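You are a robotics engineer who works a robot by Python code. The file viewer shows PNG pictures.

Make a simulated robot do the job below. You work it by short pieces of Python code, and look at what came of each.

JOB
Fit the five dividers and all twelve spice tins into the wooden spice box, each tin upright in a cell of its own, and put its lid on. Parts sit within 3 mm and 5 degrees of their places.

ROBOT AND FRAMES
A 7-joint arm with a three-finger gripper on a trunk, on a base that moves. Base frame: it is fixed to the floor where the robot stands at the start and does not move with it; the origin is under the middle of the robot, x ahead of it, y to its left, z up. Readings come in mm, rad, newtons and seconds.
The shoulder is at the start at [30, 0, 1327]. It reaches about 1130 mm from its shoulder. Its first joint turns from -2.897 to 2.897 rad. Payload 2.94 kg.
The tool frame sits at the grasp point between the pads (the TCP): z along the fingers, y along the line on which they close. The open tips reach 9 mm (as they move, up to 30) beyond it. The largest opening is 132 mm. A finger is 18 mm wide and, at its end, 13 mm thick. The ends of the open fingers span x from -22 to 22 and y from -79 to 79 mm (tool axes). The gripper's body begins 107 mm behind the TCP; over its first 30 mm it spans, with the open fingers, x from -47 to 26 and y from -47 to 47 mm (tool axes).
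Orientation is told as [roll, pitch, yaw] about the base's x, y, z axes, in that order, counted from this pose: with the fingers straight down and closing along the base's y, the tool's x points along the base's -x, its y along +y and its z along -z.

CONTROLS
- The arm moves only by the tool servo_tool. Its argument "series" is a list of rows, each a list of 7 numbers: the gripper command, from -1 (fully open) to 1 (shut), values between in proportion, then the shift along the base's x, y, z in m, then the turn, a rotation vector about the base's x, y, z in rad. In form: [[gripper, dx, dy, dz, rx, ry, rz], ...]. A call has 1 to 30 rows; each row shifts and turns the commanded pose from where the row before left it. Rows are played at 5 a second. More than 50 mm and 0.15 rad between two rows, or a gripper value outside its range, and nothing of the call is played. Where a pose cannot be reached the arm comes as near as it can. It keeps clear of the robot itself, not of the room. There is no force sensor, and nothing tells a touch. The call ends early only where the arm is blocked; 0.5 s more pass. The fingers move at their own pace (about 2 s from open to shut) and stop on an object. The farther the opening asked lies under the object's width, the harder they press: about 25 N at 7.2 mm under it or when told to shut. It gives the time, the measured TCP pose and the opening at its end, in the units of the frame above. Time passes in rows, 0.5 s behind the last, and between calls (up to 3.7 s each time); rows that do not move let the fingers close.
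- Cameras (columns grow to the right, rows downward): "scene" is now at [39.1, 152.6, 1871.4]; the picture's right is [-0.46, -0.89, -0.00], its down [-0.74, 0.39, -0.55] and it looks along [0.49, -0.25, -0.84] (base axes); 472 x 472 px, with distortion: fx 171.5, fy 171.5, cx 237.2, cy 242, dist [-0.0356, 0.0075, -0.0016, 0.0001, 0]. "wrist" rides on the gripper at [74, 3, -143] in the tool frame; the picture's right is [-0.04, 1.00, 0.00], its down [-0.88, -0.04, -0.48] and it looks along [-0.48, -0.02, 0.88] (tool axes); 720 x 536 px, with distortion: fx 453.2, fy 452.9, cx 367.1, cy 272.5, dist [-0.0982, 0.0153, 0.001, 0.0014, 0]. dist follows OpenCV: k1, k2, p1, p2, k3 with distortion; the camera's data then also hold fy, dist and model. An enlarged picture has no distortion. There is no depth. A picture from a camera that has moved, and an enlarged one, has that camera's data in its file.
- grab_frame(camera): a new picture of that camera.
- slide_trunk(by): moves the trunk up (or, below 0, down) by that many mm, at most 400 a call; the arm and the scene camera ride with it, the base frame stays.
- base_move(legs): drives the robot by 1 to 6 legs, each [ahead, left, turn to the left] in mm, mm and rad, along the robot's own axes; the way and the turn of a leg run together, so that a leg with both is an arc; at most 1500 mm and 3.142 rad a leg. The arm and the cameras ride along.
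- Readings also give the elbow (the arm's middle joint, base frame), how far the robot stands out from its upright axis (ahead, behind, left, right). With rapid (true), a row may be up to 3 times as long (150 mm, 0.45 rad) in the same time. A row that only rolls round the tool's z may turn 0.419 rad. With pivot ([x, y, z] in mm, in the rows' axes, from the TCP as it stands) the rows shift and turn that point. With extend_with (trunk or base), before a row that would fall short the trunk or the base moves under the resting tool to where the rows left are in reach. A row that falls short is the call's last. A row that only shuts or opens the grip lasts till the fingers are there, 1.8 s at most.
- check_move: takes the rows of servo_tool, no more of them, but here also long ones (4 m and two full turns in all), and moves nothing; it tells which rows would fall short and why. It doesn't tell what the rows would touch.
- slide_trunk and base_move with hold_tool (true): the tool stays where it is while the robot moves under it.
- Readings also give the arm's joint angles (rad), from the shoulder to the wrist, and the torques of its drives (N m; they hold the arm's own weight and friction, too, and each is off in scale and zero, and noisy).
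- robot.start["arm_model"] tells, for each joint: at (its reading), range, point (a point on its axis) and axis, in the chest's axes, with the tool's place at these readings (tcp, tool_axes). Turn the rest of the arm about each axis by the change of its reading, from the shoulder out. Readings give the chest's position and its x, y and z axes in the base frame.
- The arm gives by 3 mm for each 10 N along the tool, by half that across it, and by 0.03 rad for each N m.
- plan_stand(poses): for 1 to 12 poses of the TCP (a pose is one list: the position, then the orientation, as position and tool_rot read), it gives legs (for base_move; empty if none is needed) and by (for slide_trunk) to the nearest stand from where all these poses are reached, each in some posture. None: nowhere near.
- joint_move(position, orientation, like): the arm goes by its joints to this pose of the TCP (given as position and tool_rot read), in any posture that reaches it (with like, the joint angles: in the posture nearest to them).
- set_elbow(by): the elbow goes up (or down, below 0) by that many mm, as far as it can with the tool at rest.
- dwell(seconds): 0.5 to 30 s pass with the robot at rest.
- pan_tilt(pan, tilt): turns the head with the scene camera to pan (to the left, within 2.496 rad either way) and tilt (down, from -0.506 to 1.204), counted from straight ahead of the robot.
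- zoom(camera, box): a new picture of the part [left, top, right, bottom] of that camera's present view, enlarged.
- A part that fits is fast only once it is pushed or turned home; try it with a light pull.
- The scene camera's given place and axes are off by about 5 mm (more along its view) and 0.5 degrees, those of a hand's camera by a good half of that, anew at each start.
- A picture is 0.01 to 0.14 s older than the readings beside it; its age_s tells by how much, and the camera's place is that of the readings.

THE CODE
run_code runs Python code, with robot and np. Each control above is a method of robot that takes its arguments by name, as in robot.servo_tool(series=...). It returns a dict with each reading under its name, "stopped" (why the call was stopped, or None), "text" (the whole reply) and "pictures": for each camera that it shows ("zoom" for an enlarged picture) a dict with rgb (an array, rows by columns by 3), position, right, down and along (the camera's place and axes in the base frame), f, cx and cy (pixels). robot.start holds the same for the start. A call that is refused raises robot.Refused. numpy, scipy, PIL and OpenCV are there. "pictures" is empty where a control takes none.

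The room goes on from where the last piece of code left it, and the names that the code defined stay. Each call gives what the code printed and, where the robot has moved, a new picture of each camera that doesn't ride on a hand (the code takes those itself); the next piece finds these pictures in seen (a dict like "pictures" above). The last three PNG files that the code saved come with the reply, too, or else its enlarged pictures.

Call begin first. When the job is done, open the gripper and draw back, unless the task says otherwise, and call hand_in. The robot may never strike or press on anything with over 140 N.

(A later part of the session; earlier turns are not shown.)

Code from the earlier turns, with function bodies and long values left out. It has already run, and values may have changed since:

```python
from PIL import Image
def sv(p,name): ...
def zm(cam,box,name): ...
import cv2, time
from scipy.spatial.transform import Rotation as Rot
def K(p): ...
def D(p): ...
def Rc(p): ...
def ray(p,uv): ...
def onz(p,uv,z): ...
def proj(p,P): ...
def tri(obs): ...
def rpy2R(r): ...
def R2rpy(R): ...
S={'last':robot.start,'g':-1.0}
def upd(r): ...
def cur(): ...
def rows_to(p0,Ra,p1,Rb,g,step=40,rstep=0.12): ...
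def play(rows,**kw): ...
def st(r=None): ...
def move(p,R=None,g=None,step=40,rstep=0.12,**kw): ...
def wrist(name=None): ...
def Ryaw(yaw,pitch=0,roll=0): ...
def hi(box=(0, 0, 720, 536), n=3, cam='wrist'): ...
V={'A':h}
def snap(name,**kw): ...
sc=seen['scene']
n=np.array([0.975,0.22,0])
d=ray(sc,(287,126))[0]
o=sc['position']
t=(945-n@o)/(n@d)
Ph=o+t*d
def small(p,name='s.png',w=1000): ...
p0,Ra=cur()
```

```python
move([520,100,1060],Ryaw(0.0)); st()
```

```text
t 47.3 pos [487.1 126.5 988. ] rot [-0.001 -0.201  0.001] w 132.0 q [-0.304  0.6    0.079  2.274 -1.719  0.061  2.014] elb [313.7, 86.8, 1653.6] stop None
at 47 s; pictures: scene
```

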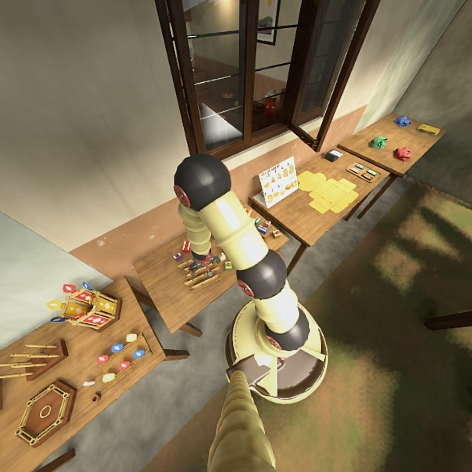

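View /workdir/runs/start0/F.jpg

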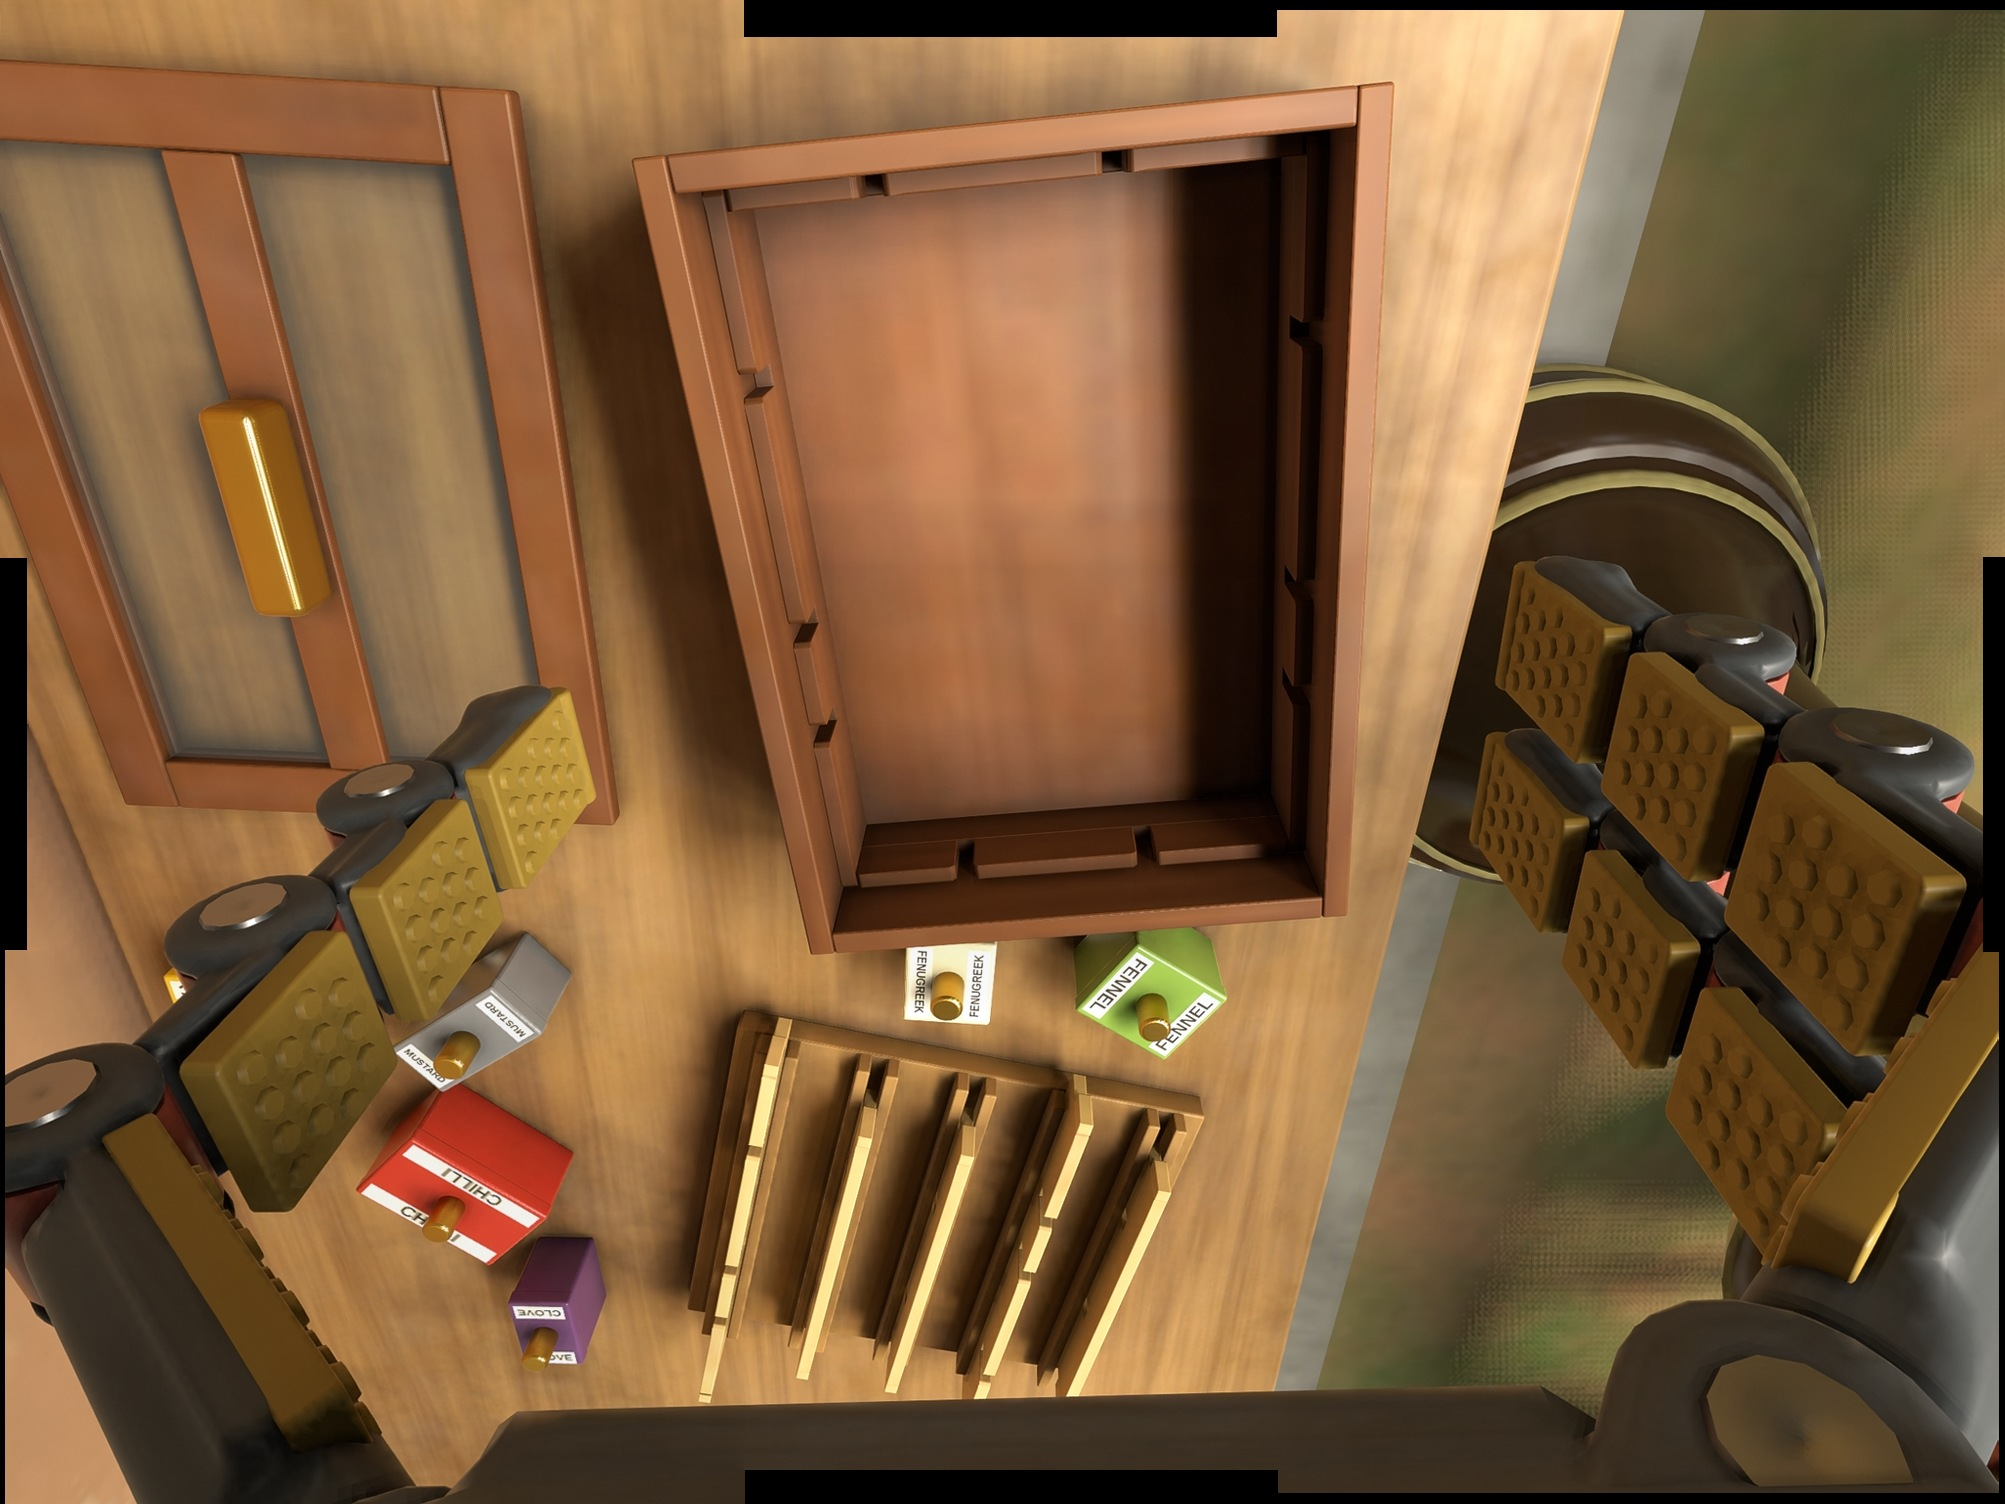

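View /workdir/runs/start0/G.jpg

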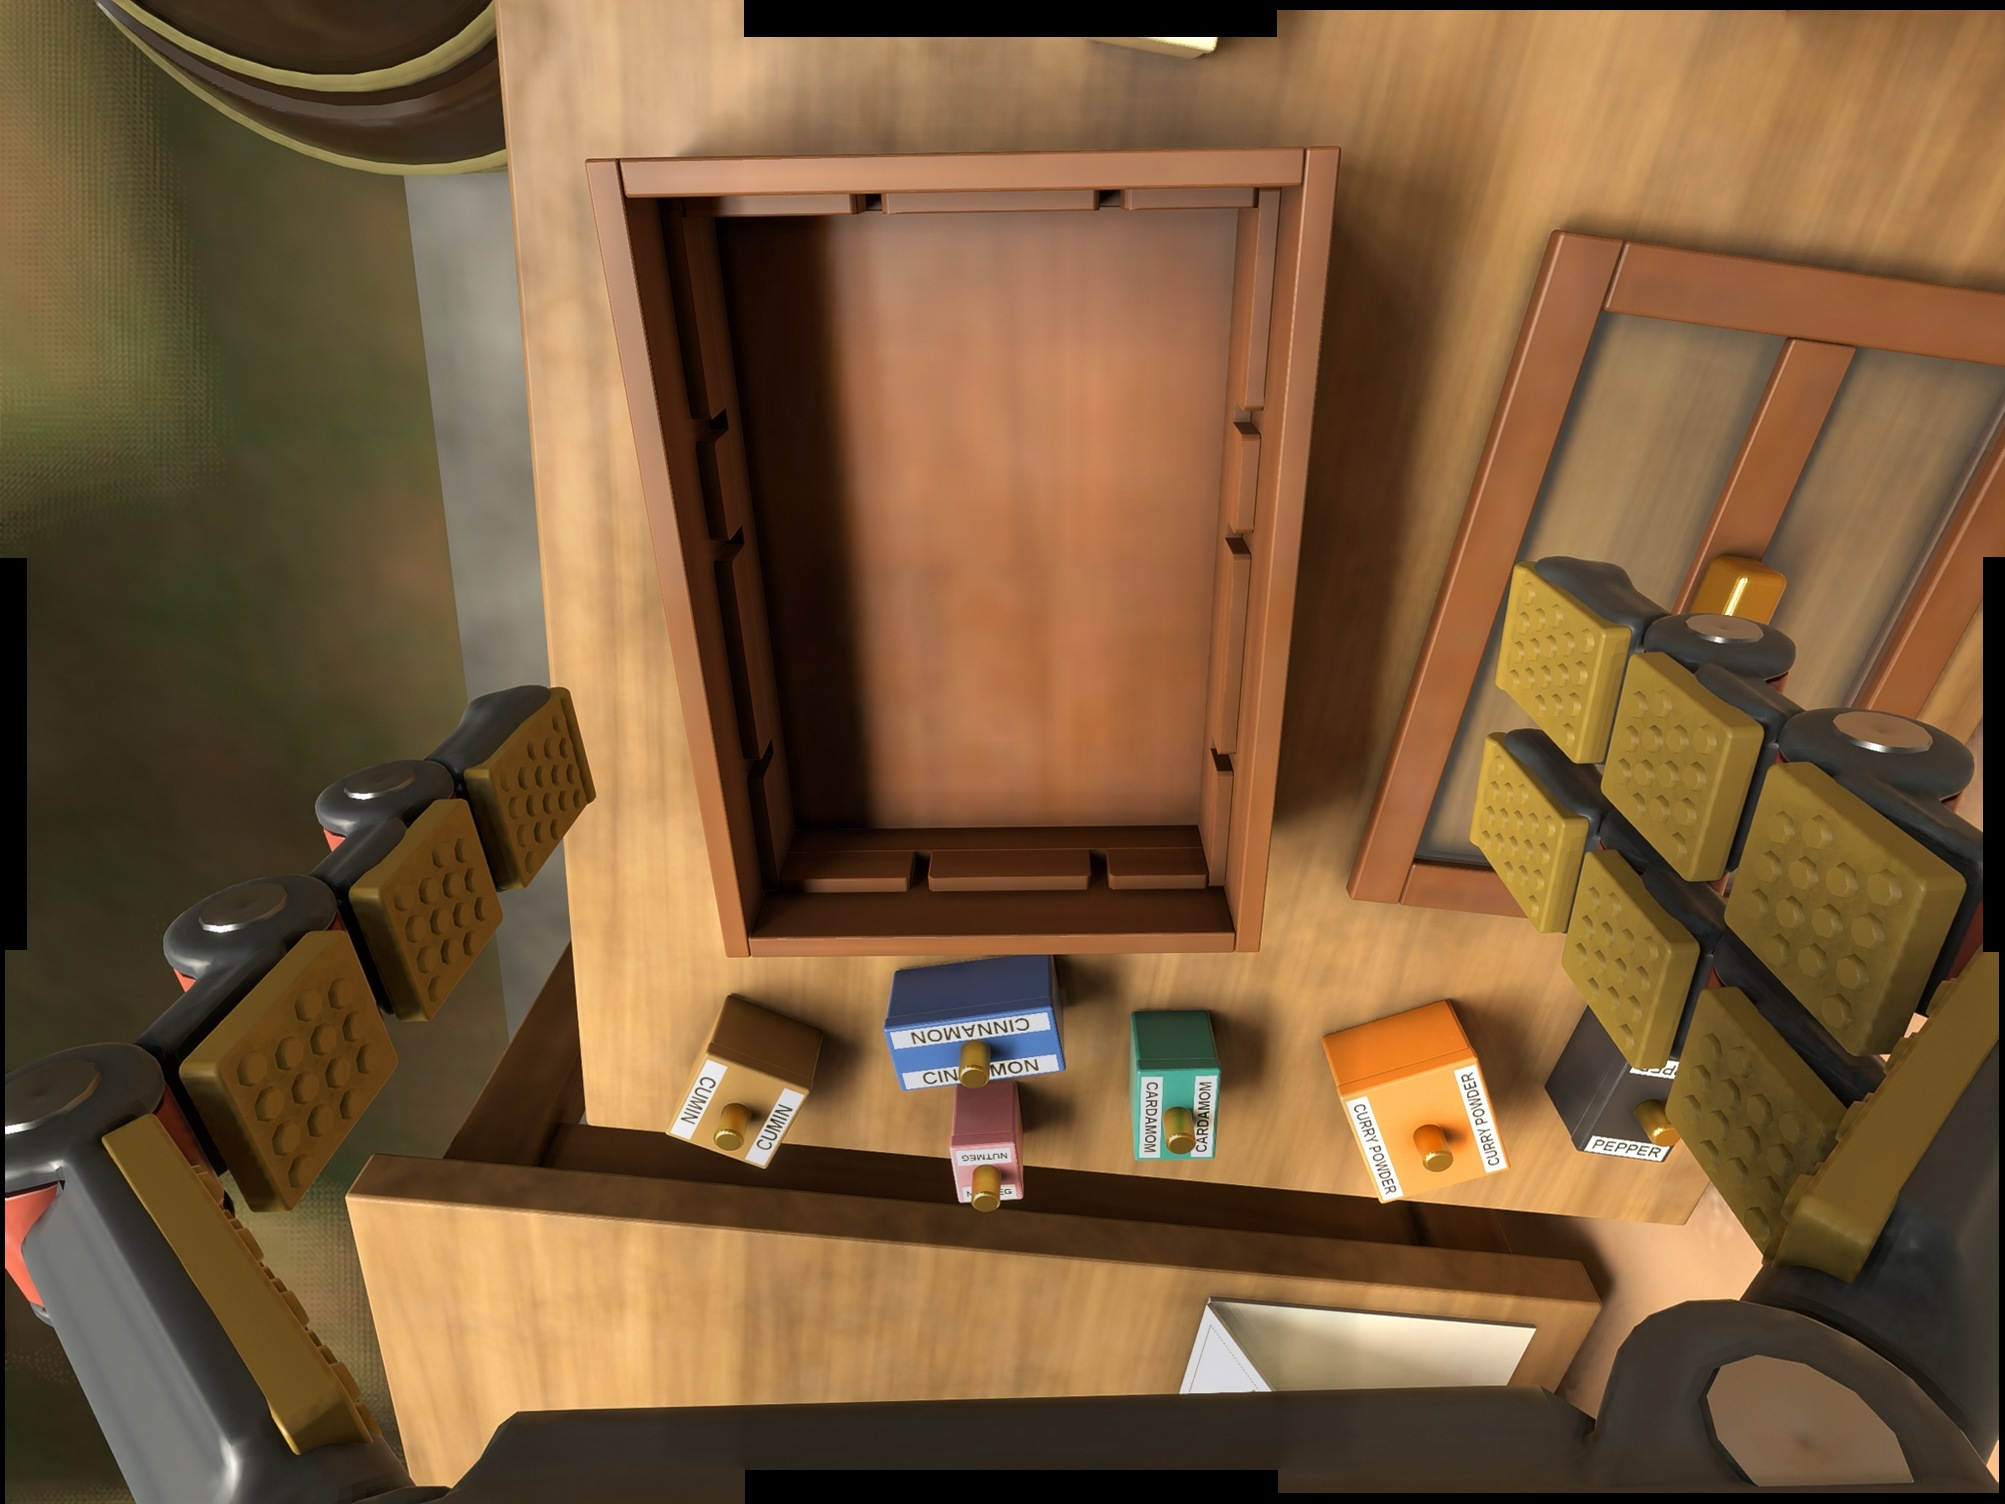

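View /workdir/runs/start0/H.jpg

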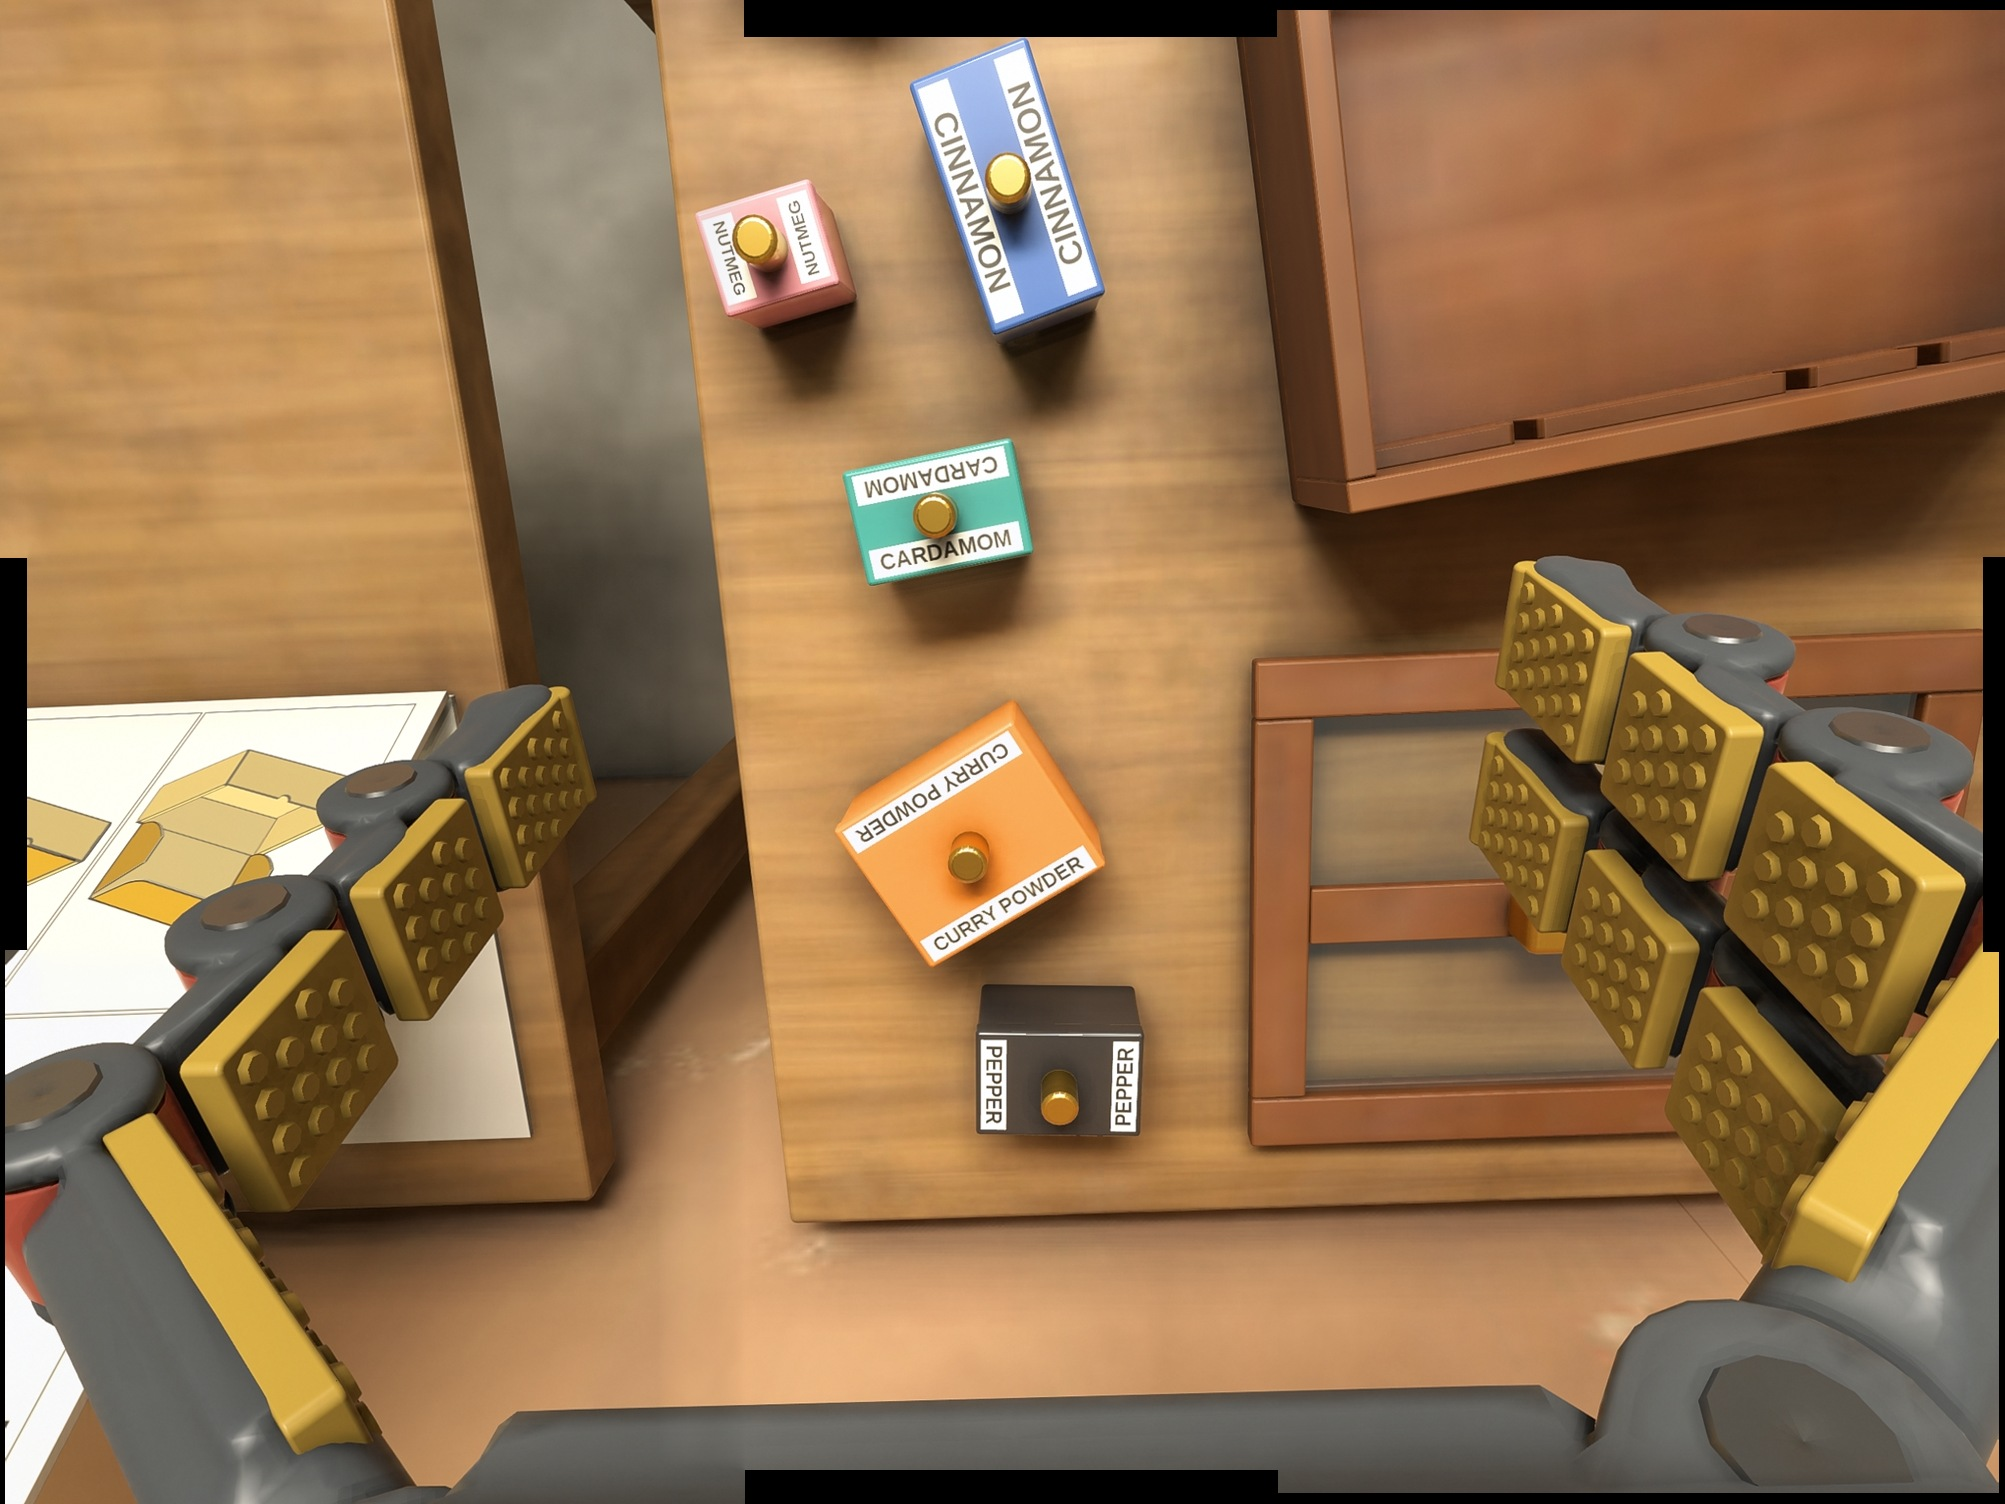

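```python
print(S['last']['text'])
r=upd(robot.joint_move(position=[520,100,1080],orientation=[0,0,0],like=[-0.211,0.323,0.45,1.848,0,0.5,0.218])); print(r['text'])
```

```text
t: 47.3
position: [487.1, 126.5, 988.0]
tool_rot: [-0.001, -0.201, 0.001]
width: 132.0
joint angles: [-0.304, 0.6, 0.079, 2.274, -1.719, 0.061, 2.014]
joint torques: [-1.17, -34.36, -11.76, -4.33, -0.25, 0.28, -0.01]
elbow: [313.7, 86.8, 1653.6]
out of reach, approached as far as the arm can: row 3 (row 3: the arm can't take that pose from this posture; short by 8.0 mm and 0.017 rad)
joints allow a turn about the tool's z of: [2.443, -5.061]
trunk travel left (down, up): [-383.0, 157.0]
robot x, y, heading: [-2.1, -1.3, -0.003]
stands out: [510.0, 270.0, 277.0, 270.0]
chest position: [5.9, 3.4, 1317.9]
chest axes: [[1.0, 0.0, -0.0045], [0.0, 1.0, -0.0021], [0.0045, 0.0021, 1.0]]
head pan, tilt: [-0.476, 0.99]
t: 50.9
position: [519.8, 100.8, 1079.5]
tool_rot: [0.001, 0.0, -0.001]
width: 132.0
joint angles: [-0.197, 0.581, -0.204, 2.22, 0.005, 0.539, 0.192]
joint torques: [-0.2, -33.61, -13.66, -6.86, 0.0, 0.14, -0.16]
elbow: [267.5, 46.8, 1682.5]
trunk travel left (down, up): [-383.0, 157.0]
robot x, y, heading: [-2.1, -1.3, -0.003]
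stands out: [579.0, 270.0, 276.0, 270.0]
chest position: [5.6, 2.5, 1303.2]
chest axes: [[1.0, 0.0, -0.0045], [0.0, 1.0, -0.0018], [0.0045, 0.0018, 1.0]]
head pan, tilt: [-0.476, 0.99]
at 51 s; pictures: scene
```

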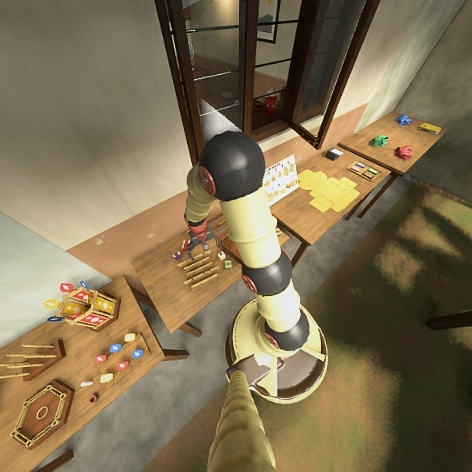

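```python
def play(rows,**kw):
    r=None
    for i in range(0,len(rows),30):
        r=upd(robot.servo_tool(series=[[float(x) for x in q] for q in rows[i:i+30]],**kw))
        if r['stopped']: print('STOPPED',r['stopped']); break
        if 'out of reach' in r['text']:
            print([l for l in r['text'].split('\n') if 'out of reach' in l]); break
    return r
from scipy.optimize import least_squares
OBS={
'bNR':dict(A=(617,441),D=(521,122),F=(1393,83),G=(727,957)),
'bNL':dict(A=(1346,298),D=(1607,101),F=(1346,916),G=(586,159),B=(113,190)),
'bFR':dict(A=(773,886),D=(619,880),F=(633,160),G=(1259,951),H=(1352,514)),
'bFL':dict(A=(1371,792),F=(812,955),G=(1341,147),C=(472,418)),
'cumin':dict(A=(324,428),D=(86,56),G=(729,1139)),
'cinnamon':dict(A=(524,668),D=(313,493),G=(974,1074),H=(1008,177)),
'nutmeg':dict(A=(360,706),D=(48,507),G=(986,1199),H=(755,238)),
'cardamom':dict(D=(241,796),G=(1180,1140),H=(934,516)),
'curry':dict(A=(584,1050),G=(1438,1161),H=(967,863)),
'pepper':dict(A=(673,1180),D=(375,1351),H=(1060,1109)),
'fennel':dict(A=(1517,448),B=(517,363),D=(1782,403),F=(1155,1029),E=(218,795)),
'fenugreek':dict(A=(1468,655),B=(594,638),C=(596,225),F=(947,1006)),
'mustard':dict(A=(1495,1035),B=(864,1088),C=(873,866),D=(1614,1287),F=(449,1068),E=(864,1162)),
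'turmeric':dict(A=(1472,1164),B=(913,1239),C=(926,1105),E=(937,1217)),
'chilli':dict(B=(1119,1104),C=(1186,890),F=(438,1232),E=(1115,1154)),
'clove':dict(B=(1348,1021),C=(1463,764),F=(536,1361),E=(1344,1105)),
'tabFR':dict(A=(539,1214),G=(1685,1224),H=(792,1221)),
'tabNR':dict(A=(173,187),G=(586,1124)),
'lidFR':dict(A=(834,1177),D=(627,1378),H=(1251,1146)),
'lidFL':dict(A=(1274,1162),B=(746,1241),C=(715,1169),F=(126,804),E=(793,1170)),
'L2a':dict(B=(773,813),C=(785,471),E=(704,1034)),
'L2b':dict(B=(1442,837),C=(1560,504),E=(1447,1001)),
'S2a':dict(B=(853,571),C=(892,148),E=(722,891)),
'S2b':dict(B=(1403,591),C=(1502,175),E=(1406,856)),
}
def campose(v,he,dv=np.zeros(6)):
    R=Rc(v); p=np.array(v['position'],float)
    p=p+R@he[:3]; R=R@Rot.from_rotvec(he[3:]).as_matrix()
    t=v['tcp'][0]; Q=Rot.from_rotvec(dv[3:]).as_matrix()
    return t+Q@(p-t)+dv[:3], Q@R
def pj(v,pose,P):
    q=(np.asarray(P,float)-pose[0])@pose[1]
    return np.stack([v['f']*q[...,0]/q[...,2]+v['cx'],v['f']*q[...,1]/q[...,2]+v['cy']],-1)
vn=list('ABCDEFGH'); pn=list(OBS)
X0=np.array([tri([(V[k],uv) for k,uv in OBS[n].items()])[0] for n in pn])
def res(x):
    he=x[:6]; dv=x[6:6+6*len(vn)].reshape(-1,6); X=x[6+6*len(vn):].reshape(-1,3)
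    P={k:campose(V[k],he,dv[i]) for i,k in enumerate(vn)}
    r=[(pj(V[k],P[k],X[i])-uv)/1.0 for i,n in enumerate(pn) for k,uv in OBS[n].items()]
    return np.concatenate(r+[he[:3]/3,he[3:]/0.006,(dv[:,:3]/1.0).ravel(),(dv[:,3:]/0.002).ravel()])
x0=np.r_[np.zeros(6+6*len(vn)),X0.ravel()]
s=least_squares(res,x0,loss='soft_l1',x_scale='jac')
HE=s.x[:6]; DV=dict(zip(vn,s.x[6:6+6*len(vn)].reshape(-1,6))); PX=dict(zip(pn,s.x[6+6*len(vn):].reshape(-1,3)))
np.set_printoptions(precision=4)
print('he',HE); 
for k in vn: print(k,DV[k])
np.set_printoptions(precision=2)
for n in pn: print(n,PX[n],{k:round(float(np.linalg.norm(pj(V[k],campose(V[k],HE,DV[k]),PX[n])-uv)),1) for k,uv in OBS[n].items()})
```

```text
he [-0.9333 -1.1482  2.0974 -0.0005  0.0011 -0.0034]
A [-0.2803 -0.3944  2.7585 -0.      0.0016  0.0007]
B [-0.8563 -0.2305  1.5605 -0.     -0.0007  0.0002]
C [-0.2021 -0.0583 -0.0956  0.0008  0.0009  0.0025]
D [ 0.4674  0.0576 -0.1876  0.002  -0.0011 -0.0017]
E [ 1.2491  0.0804 -1.1985 -0.0005  0.0002 -0.0016]
F [-0.2029  0.2999 -0.1084 -0.0011  0.0003 -0.0003]
G [ 0.1342  0.0376 -0.8827 -0.0003  0.0006 -0.0006]
H [-0.0197  0.1908  0.0348 -0.0002 -0.0013  0.0009]
bNR [ 557.54 -339.    875.37] {'A': 1.0, 'D': 2.6, 'F': 0.5, 'G': 0.9}
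bNL [ 467.97 -102.51  875.5 ] {'A': 0.9, 'D': 1.3, 'F': 0.1, 'G': 0.7, 'B': 0.5}
bFR [ 735.95 -271.48  875.12] {'A': 1.7, 'D': 0.4, 'F': 0.6, 'G': 0.1, 'H': 0.5}
bFL [646.05 -34.82 875.32] {'A': 1.9, 'F': 0.1, 'G': 0.8, 'C': 0.9}
cumin [ 577.9  -451.16  855.14] {'A': 0.9, 'D': 0.3, 'G': 1.2}
cinnamon [ 664.33 -382.94  852.67] {'A': 2.4, 'D': 0.3, 'G': 0.7, 'H': 0.2}
nutmeg [ 692.67 -450.41  853.43] {'A': 1.5, 'D': 0.6, 'G': 0.4, 'H': 0.2}
cardamom [ 759.35 -388.53  852.93] {'D': 0.7, 'G': 1.2, 'H': 0.0}
curry [ 866.38 -360.27  854.08] {'A': 2.1, 'G': 1.5, 'H': 0.3}
pepper [ 949.6  -313.79  853.81] {'A': 0.7, 'D': 0.4, 'H': 0.6}
fennel [507.56 -17.54 853.76] {'A': 1.3, 'B': 0.6, 'D': 0.5, 'F': 0.6, 'E': 0.1}
fenugreek [590.33  -6.3  853.55] {'A': 1.9, 'B': 1.2, 'C': 1.4, 'F': 0.6}
mustard [777.57  78.25 854.18] {'A': 0.8, 'B': 1.0, 'C': 0.6, 'D': 0.2, 'F': 0.9, 'E': 0.6}
turmeric [863.21  98.77 854.4 ] {'A': 1.0, 'B': 0.5, 'C': 0.5, 'E': 0.4}
chilli [778.94 180.34 854.16] {'B': 0.1, 'C': 0.1, 'F': 0.4, 'E': 0.4}
clove [730.85 263.7  853.64] {'B': 0.3, 'C': 0.4, 'F': 0.9, 'E': 0.3}
tabFR [1055.75 -405.31  799.4 ] {'A': 1.8, 'G': 0.9, 'H': 1.0}
tabNR [ 512.41 -526.32  801.55] {'A': 1.0, 'G': 1.7}
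lidFR [ 977.55 -231.57  812.11] {'A': 2.4, 'D': 0.9, 'H': 0.1}
lidFL [921.35  14.62 813.46] {'A': 1.6, 'B': 1.5, 'C': 0.6, 'F': 0.3, 'E': 0.5}
L2a [654.76  46.83 849.24] {'B': 0.5, 'C': 0.5, 'E': 1.3}
L2b [649.43 281.86 849.64] {'B': 0.8, 'C': 0.7, 'E': 0.2}
S2a [564.33  76.24 849.48] {'B': 0.7, 'C': 0.4, 'E': 0.5}
S2b [560.52 249.22 849.33] {'B': 0.5, 'C': 0.1, 'E': 0.3}
at 51 s; pictures: none, as the robot has not moved
```

```python
def fixv(v,pose):
    w=dict(v); w['position']=pose[0]; w['right'],w['down'],w['along']=pose[1].T; return w
W={k:fixv(V[k],campose(V[k],HE,DV[k])) for k in vn}
def T(**o):
    X,e=tri([(W[k],uv) for k,uv in o.items()]); return X,np.array(e)
C4=np.array([PX[n] for n in ['bNR','bNL','bFR','bFL']]); bc=C4.mean(0)
ex=(C4[2]+C4[3]-C4[0]-C4[1]); ey=(C4[1]+C4[3]-C4[0]-C4[2]); print(np.linalg.norm(ex)/2,np.linalg.norm(ey)/2)
byaw=(np.arctan2(ex[1],ex[0])+np.arctan2(-ey[0],ey[1]))/2; print(bc,byaw)
def Rz(a): return Rot.from_euler('z',a).as_matrix()
def tobox(P): return (np.array(P)-[bc[0],bc[1],0])@Rz(byaw)
for n,o in [('floorFR',dict(A=(821,781),D=(723,765),G=(1199,825))),('floorFL',dict(A=(1298,702),D=(1400,755),F=(866,823))),('floorNL',dict(D=(1441,219),F=(1271,795),G=(716,217))),
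  ('linerFL in',dict(D=(1437,785),F=(859,873),G=(1254,207))),('linerFR in',dict(D=(694,796),F=(727,211),G=(1207,874))),
  ('fennel top',dict(B=(453,400),D=(1860,385))),('chilli',dict(B=(1114,1151),C=(1176,989),E=(1110,1152))),('curry',dict(A=(580,1096),G=(1510,1168),H=(932,967))),('turm',dict(A=(1403,1180),B=(864,1257),C=(862,1157))),('mustbot',dict(B=(851,946),C=(863,739),F=(571,972)))]:
    X,e=T(**o); print(n,X,tobox(X),e)
from PIL import ImageDraw
def ortho(v,o,ex,ey,xr,yr,s=5,grid=10,gamma=1.0,lab=True):
    # picture of plane: columns along ex, rows along ey
    xs=np.arange(xr[0],xr[1],1/s); ys=np.arange(yr[0],yr[1],1/s)
    P=np.array(o,float)+xs[None,:,None]*np.array(ex)+ys[:,None,None]*np.array(ey)
    uv=pj(v,(np.array(v['position']),Rc(v)),P).astype(np.float32)
    im=cv2.remap(v['rgb'],uv[...,0],uv[...,1],cv2.INTER_CUBIC)
    if gamma!=1: im=(255*(im/255.)**gamma).astype(np.uint8)
    I=Image.fromarray(im)
    if grid:
        d=ImageDraw.Draw(I)
        for x in np.arange(np.ceil(xr[0]/grid)*grid,xr[1],grid):
            for y in np.arange(np.ceil(yr[0]/grid)*grid,yr[1],grid):
                u,w=(x-xr[0])*s,(y-yr[0])*s; d.line([u-2,w,u+2,w],fill=(0,255,255)); d.line([u,w-2,u,w+2],fill=(0,255,255))
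            if lab: d.text(((x-xr[0])*s-6,0),'%d'%x,fill=(0,255,0))
        if lab:
            for y in np.arange(np.ceil(yr[0]/grid)*grid,yr[1],grid): d.text((0,(y-yr[0])*s-5),'%d'%y,fill=(0,255,0))
    return I
```

```text
190.63778368974695 253.02089371055246
[ 601.88 -186.95  875.33] 0.36253796588160986
floorFR [ 717.38 -262.97  812.73] [  81.04 -112.04  812.73] [0.44 0.32 0.2 ]
floorFL [638.22 -54.36 812.88] [ 81.   111.09 812.88] [0.52 0.65 0.55]
floorNL [ 488.27 -112.33  815.66] [-79.76 110.06 815.66] [0.32 0.39 0.4 ]
linerFL in [636.61 -54.09 846.98] [ 79.59 111.91 846.98] [0.43 0.26 0.23]
linerFR in [ 716.58 -263.32  846.95] [  80.16 -112.08  846.95] [0.38 0.64 0.52]
fennel top [508.45 -21.63 888.94] [-28.72 187.71 888.94] [3.05 3.05]
chilli [819.92 181.73 840.71] [334.62 267.39 840.71] [1.27 0.95 2.08]
curry [ 911.68 -366.21  839.85] [ 226.09 -277.48  839.85] [0.38 0.13 0.28]
turm [894.33  75.45 840.6 ] [366.5  141.63 840.6 ] [0.29 0.15 0.23]
mustbot [748.88  65.57 799.46] [227.01 183.98 799.46] [0.36 0.39 0.2 ]
at 51 s; pictures: none, as the robot has not moved
```

```python
BX,BY=Rz(byaw)[:,0],Rz(byaw)[:,1]
ortho(W['D'],[bc[0],bc[1],847],BY,BX,(-135,135),(-105,105),s=6,gamma=0.55).save('o1.jpg',quality=93)
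ortho(W['G'],[bc[0],bc[1],847],BY,BX,(-135,135),(-105,105),s=6,gamma=0.55).save('o2.jpg',quality=93)
ortho(W['B'],[550,160,849.4],np.array([0,1,0]),np.array([1,0,0]),(-140,140),(-100,120),s=6).save('o3.jpg',quality=93)
```

```text
at 51 s; pictures: none, as the robot has not moved
```

View /workdir/runs/start0/o1.jpg

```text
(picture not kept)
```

View /workdir/runs/start0/o3.jpg

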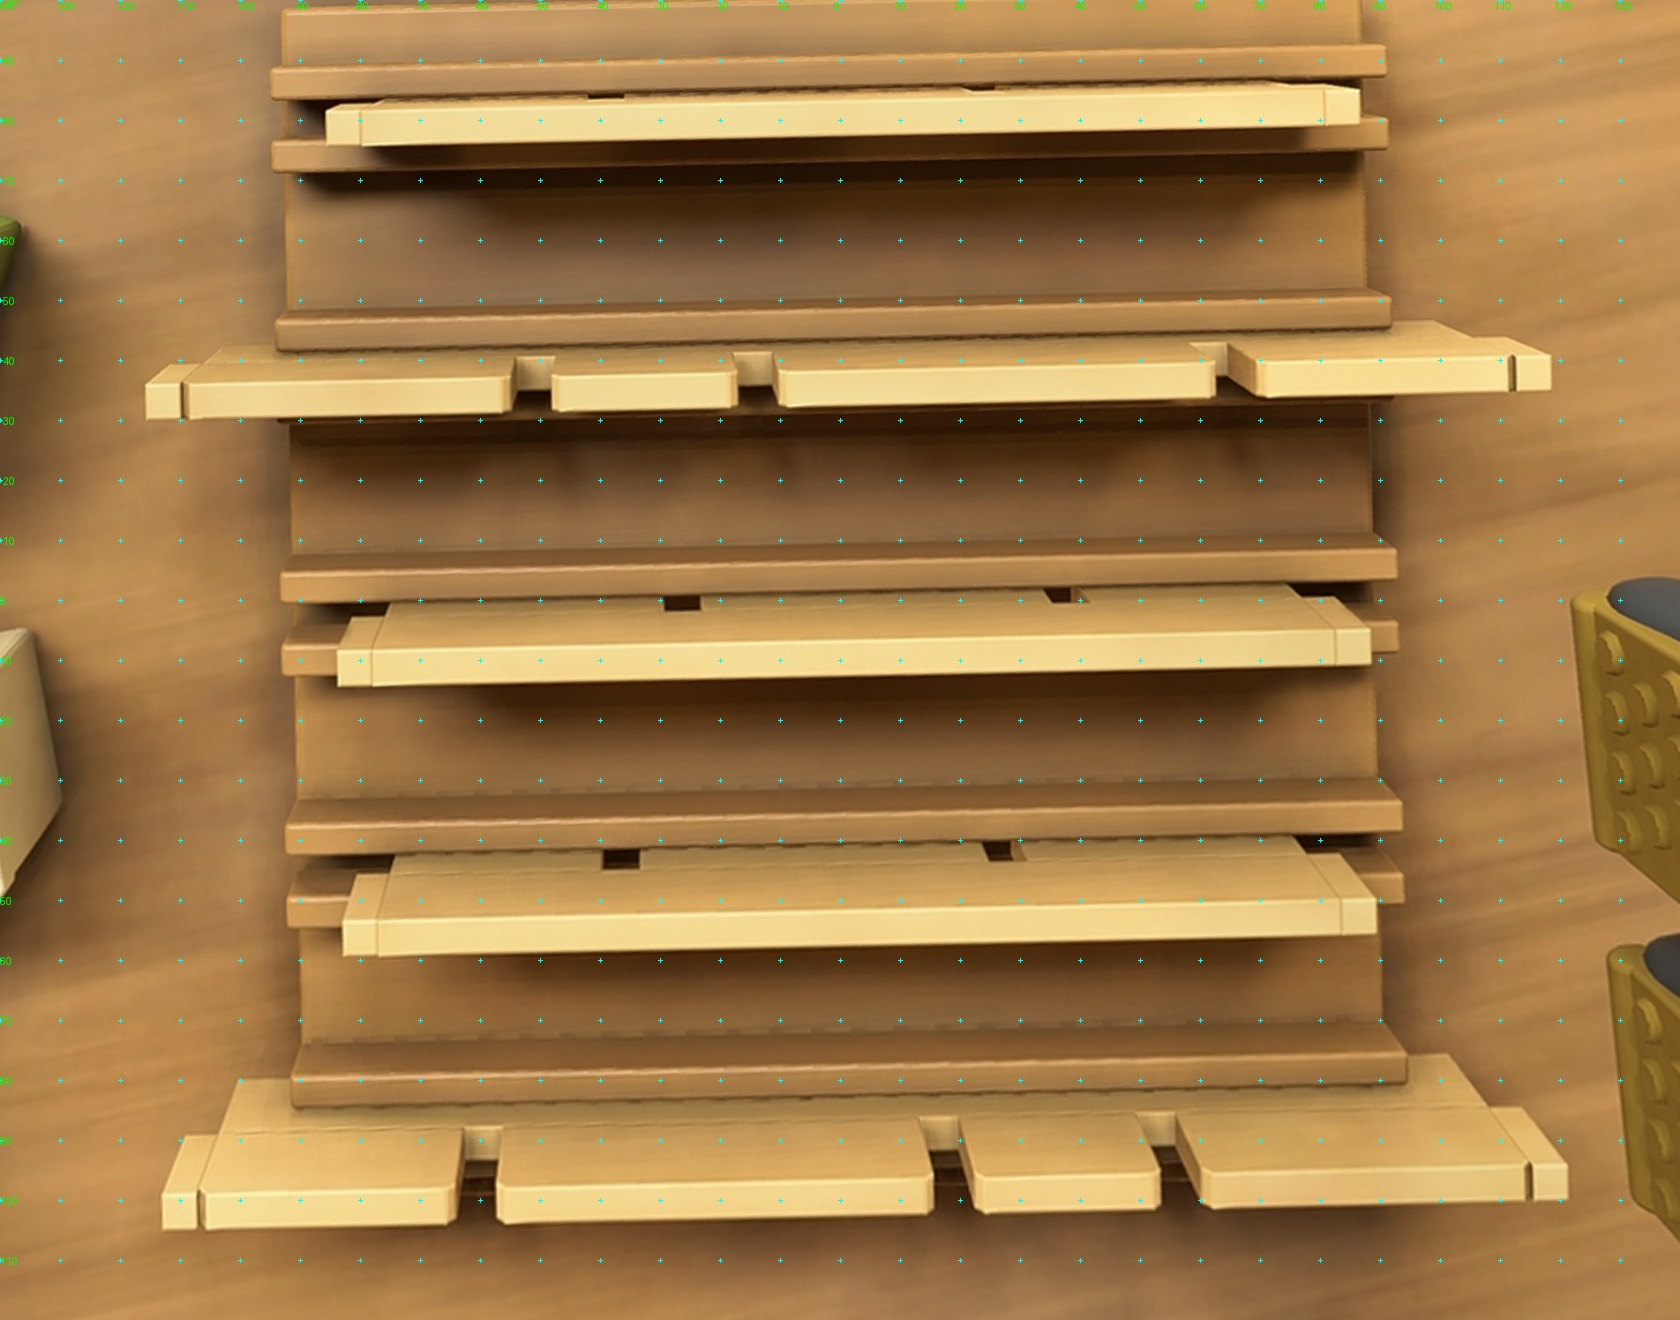

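```python
def grip(g,n=1):
    S['g']=g; r=play([[g,0,0,0,0,0,0]]*n); return r
def gw(w): return 1-2*w/132.
GV={}
for w in (40,22,6):
    grip(gw(w)); upd(robot.dwell(seconds=0.7)); st()
    GV[w]=hi(n=2); small(GV[w],'s%d.png'%w)
print(GV[6]['rgb'].shape,GV[6]['f'])
```

```text
t 53.1 pos [ 520.    99.6 1078.7] rot [-0.    0.01  0.  ] w 40.1 q [-0.2   0.58 -0.2   2.21 -0.    0.55  0.2 ] elb [265.9, 47.0, 1680.9] stop None
t 54.6 pos [ 520.1  100.5 1079.1] rot [0. 0. 0.] w 22.5 q [-0.2   0.58 -0.2   2.22  0.01  0.54  0.19] elb [268.9, 48.6, 1683.6] stop None
t 56.1 pos [ 520.1  100.2 1079.9] rot [0. 0. 0.] w 6.6 q [-0.2   0.58 -0.2   2.22  0.01  0.55  0.19] elb [268.9, 48.6, 1683.6] stop None
(1025, 1367, 3) 775.6500000000001
at 56 s; pictures: scene, s40.png, s22.png, s6.png
```

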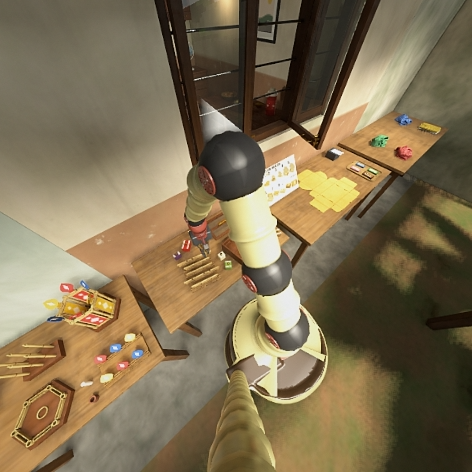

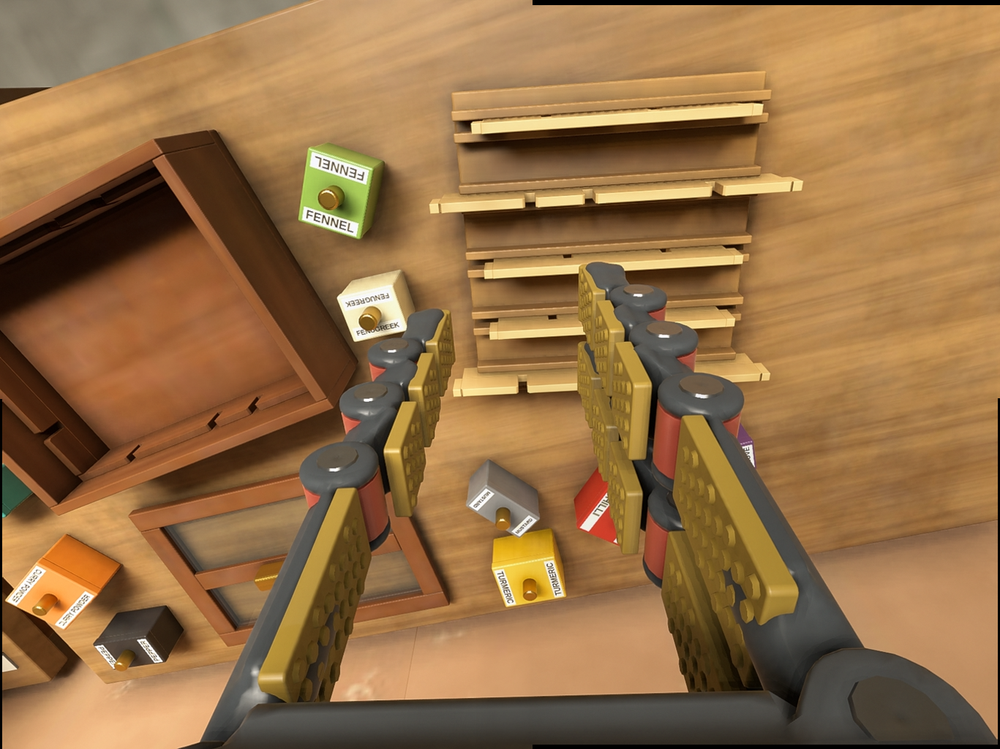

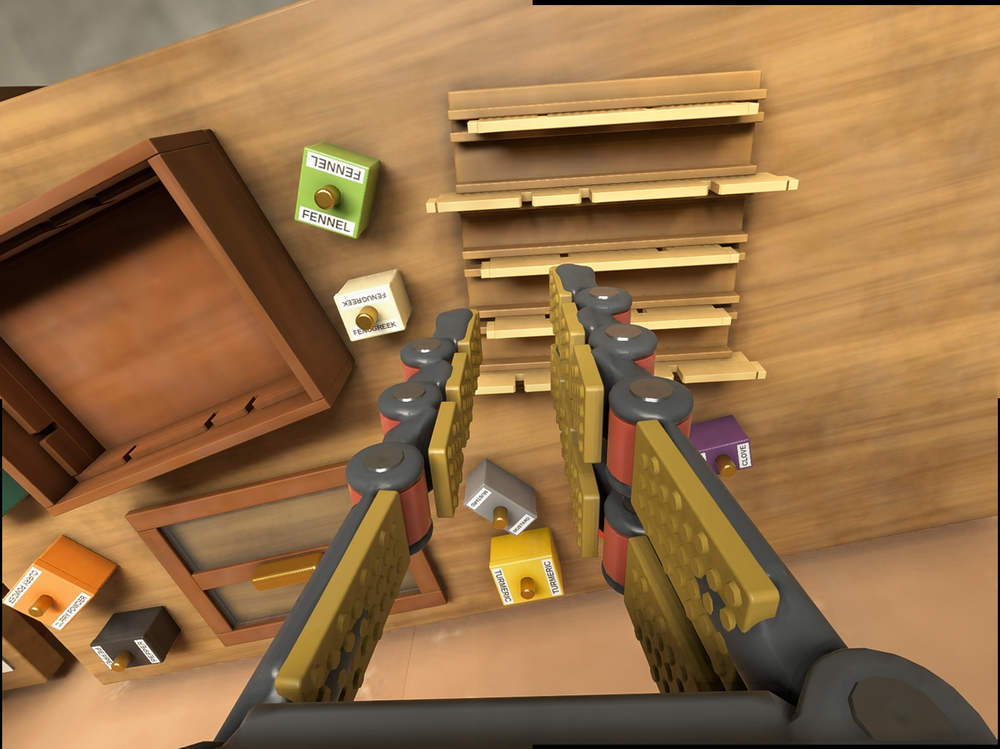

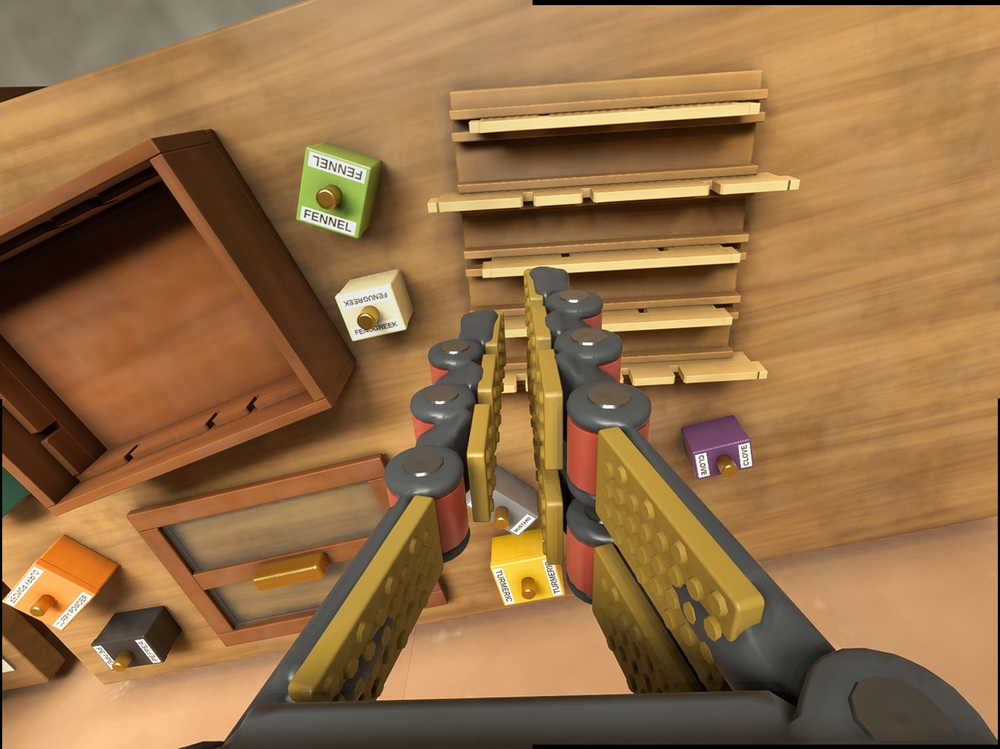

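```python
np.set_printoptions(precision=4)
CT=[]
for v in list(V.values())+list(GV.values()):
    t,R=v['tcp']; CT.append(np.r_[R.T@(v['position']-t),Rot.from_matrix(R.T@Rc(v)).as_rotvec()])
CT=np.array(CT); print(CT.mean(0),CT.std(0))
cpT=CT.mean(0)[:3]; cRT=Rot.from_rotvec(CT.mean(0)[3:]).as_matrix()
def camtool(he): return cpT+cRT@he[:3], cRT@Rot.from_rotvec(he[3:]).as_matrix()
print(camtool(HE))
def toolview(v): return fixv(v,camtool(HE))
def onplane(v,uv,n,d):
    r=ray(v,uv); o=np.array(v['position'],float); n=np.array(n,float)
    P=o+r*((d-n@o)/(r@n))[:,None]; return P[0] if np.ndim(uv)==1 else P
ft=zm('wrist',[300,180,460,300],'z1.png'); print(ft['f'],ft['cx'],ft['cy'])
sz=zm('scene',[180,200,220,265],'z2.png')
```

```text
[  74.0573    3.1241 -142.9492   -0.383    -0.3993    1.5786] [0.6383 0.6145 0.8207 0.0015 0.0013 0.0013]
(array([  74.1097,    2.1937, -140.5576]), array([[-0.0405, -0.8785, -0.476 ],
       [ 0.9992, -0.0356, -0.0193],
       [ 0.0001, -0.4764,  0.8792]]))
2024.1 301.8 416.8
at 56 s; pictures: z1.png, z2.png
```

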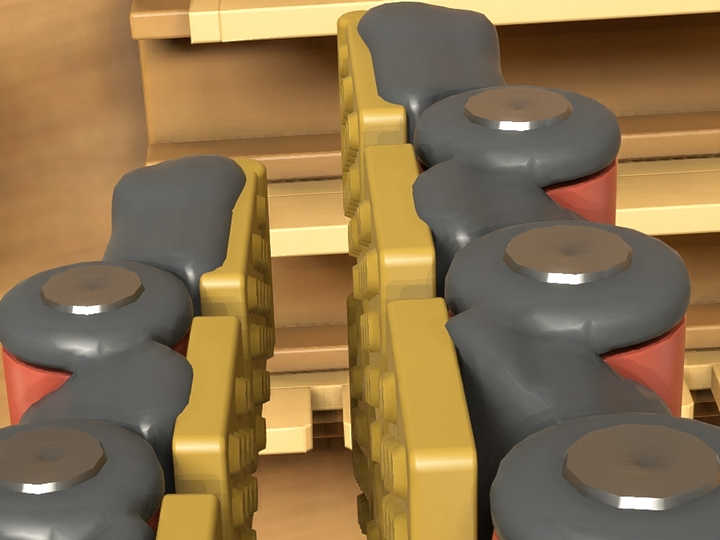

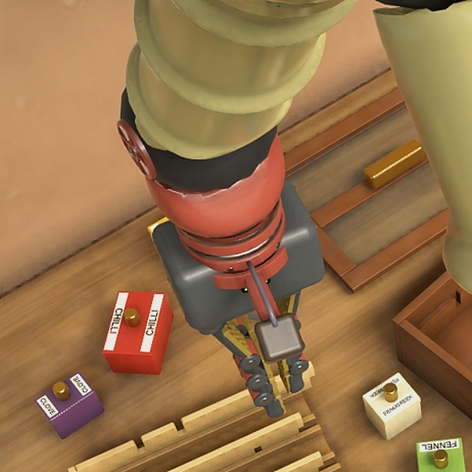

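```python
np.set_printoptions(precision=2)
tv=toolview(ft)
for n,uv,x in [('R tip',(345,12),22),('R pad1 end',(375,118),22),('L tip',(262,160),9),('L pad1 end',(240,287),9),('R out',(495,25),21),('L out',(113,185),8)]:
    print(n,onplane(tv,uv,[1,0,0],x))
tv=toolview(V['A'])
for n,uv,x in [('R tip',(1517,563),22),('R2 tip',(1488,734),-4),('R2 tip b',(1471,835),-22),('L tip',(568,689),9),('L tip b',(596,795),-9)]:
    print(n,onplane(tv,uv,[1,0,0],x))
for w,uvs in [(40,[(582,264),(447,310)]),(22,[(552,266),(475,309)]),(6,[(527,269),(500,311)])]:
    tv=toolview(GV[w]); print(w,onplane(tv,np.array(uvs[0])*1.367,[1,0,0],22),onplane(tv,np.array(uvs[1])*1.367,[1,0,0],9))
TINS=['cumin','cinnamon','nutmeg','cardamom','curry','pepper','fennel','fenugreek','mustard','turmeric','chilli','clove']
TV=dict(cumin='A',cinnamon='H',nutmeg='H',cardamom='H',curry='H',pepper='H',fennel='B',fenugreek='C',mustard='C',turmeric='C',chilli='C',clove='B')
M=Image.new('RGB',(4*500,3*500))
for i,n in enumerate(TINS):
    M.paste(ortho(W[TV[n]],[PX[n][0],PX[n][1],840],[0,1,0],[1,0,0],(-50,50),(-50,50),s=5),((i%4)*500,(i//4)*500))
M.save('o1.jpg',quality=93)
```

```text
R tip [22.    3.77 28.06]
R pad1 end [22.    5.5   1.73]
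L tip [ 9.   -3.98 27.65]
L pad1 end [ 9.   -5.21  1.02]
R out [21.   16.41 25.98]
L out [  8.   -17.1   25.57]
R tip [22.   66.66  9.14]
R2 tip [-4.   66.54  8.85]
R2 tip b [-22.    66.91   9.66]
L tip [  9.   -66.67   8.11]
L tip b [ -9.   -66.93   8.94]
40 [22.   21.22 31.39] [  9.   -21.84  30.34]
22 [22.   11.89 30.55] [  9.   -12.85  30.28]
6 [22.    4.13 28.48] [ 9.   -4.79 27.69]
at 56 s; pictures: none, as the robot has not moved
```

View /workdir/runs/start0/o1.jpg

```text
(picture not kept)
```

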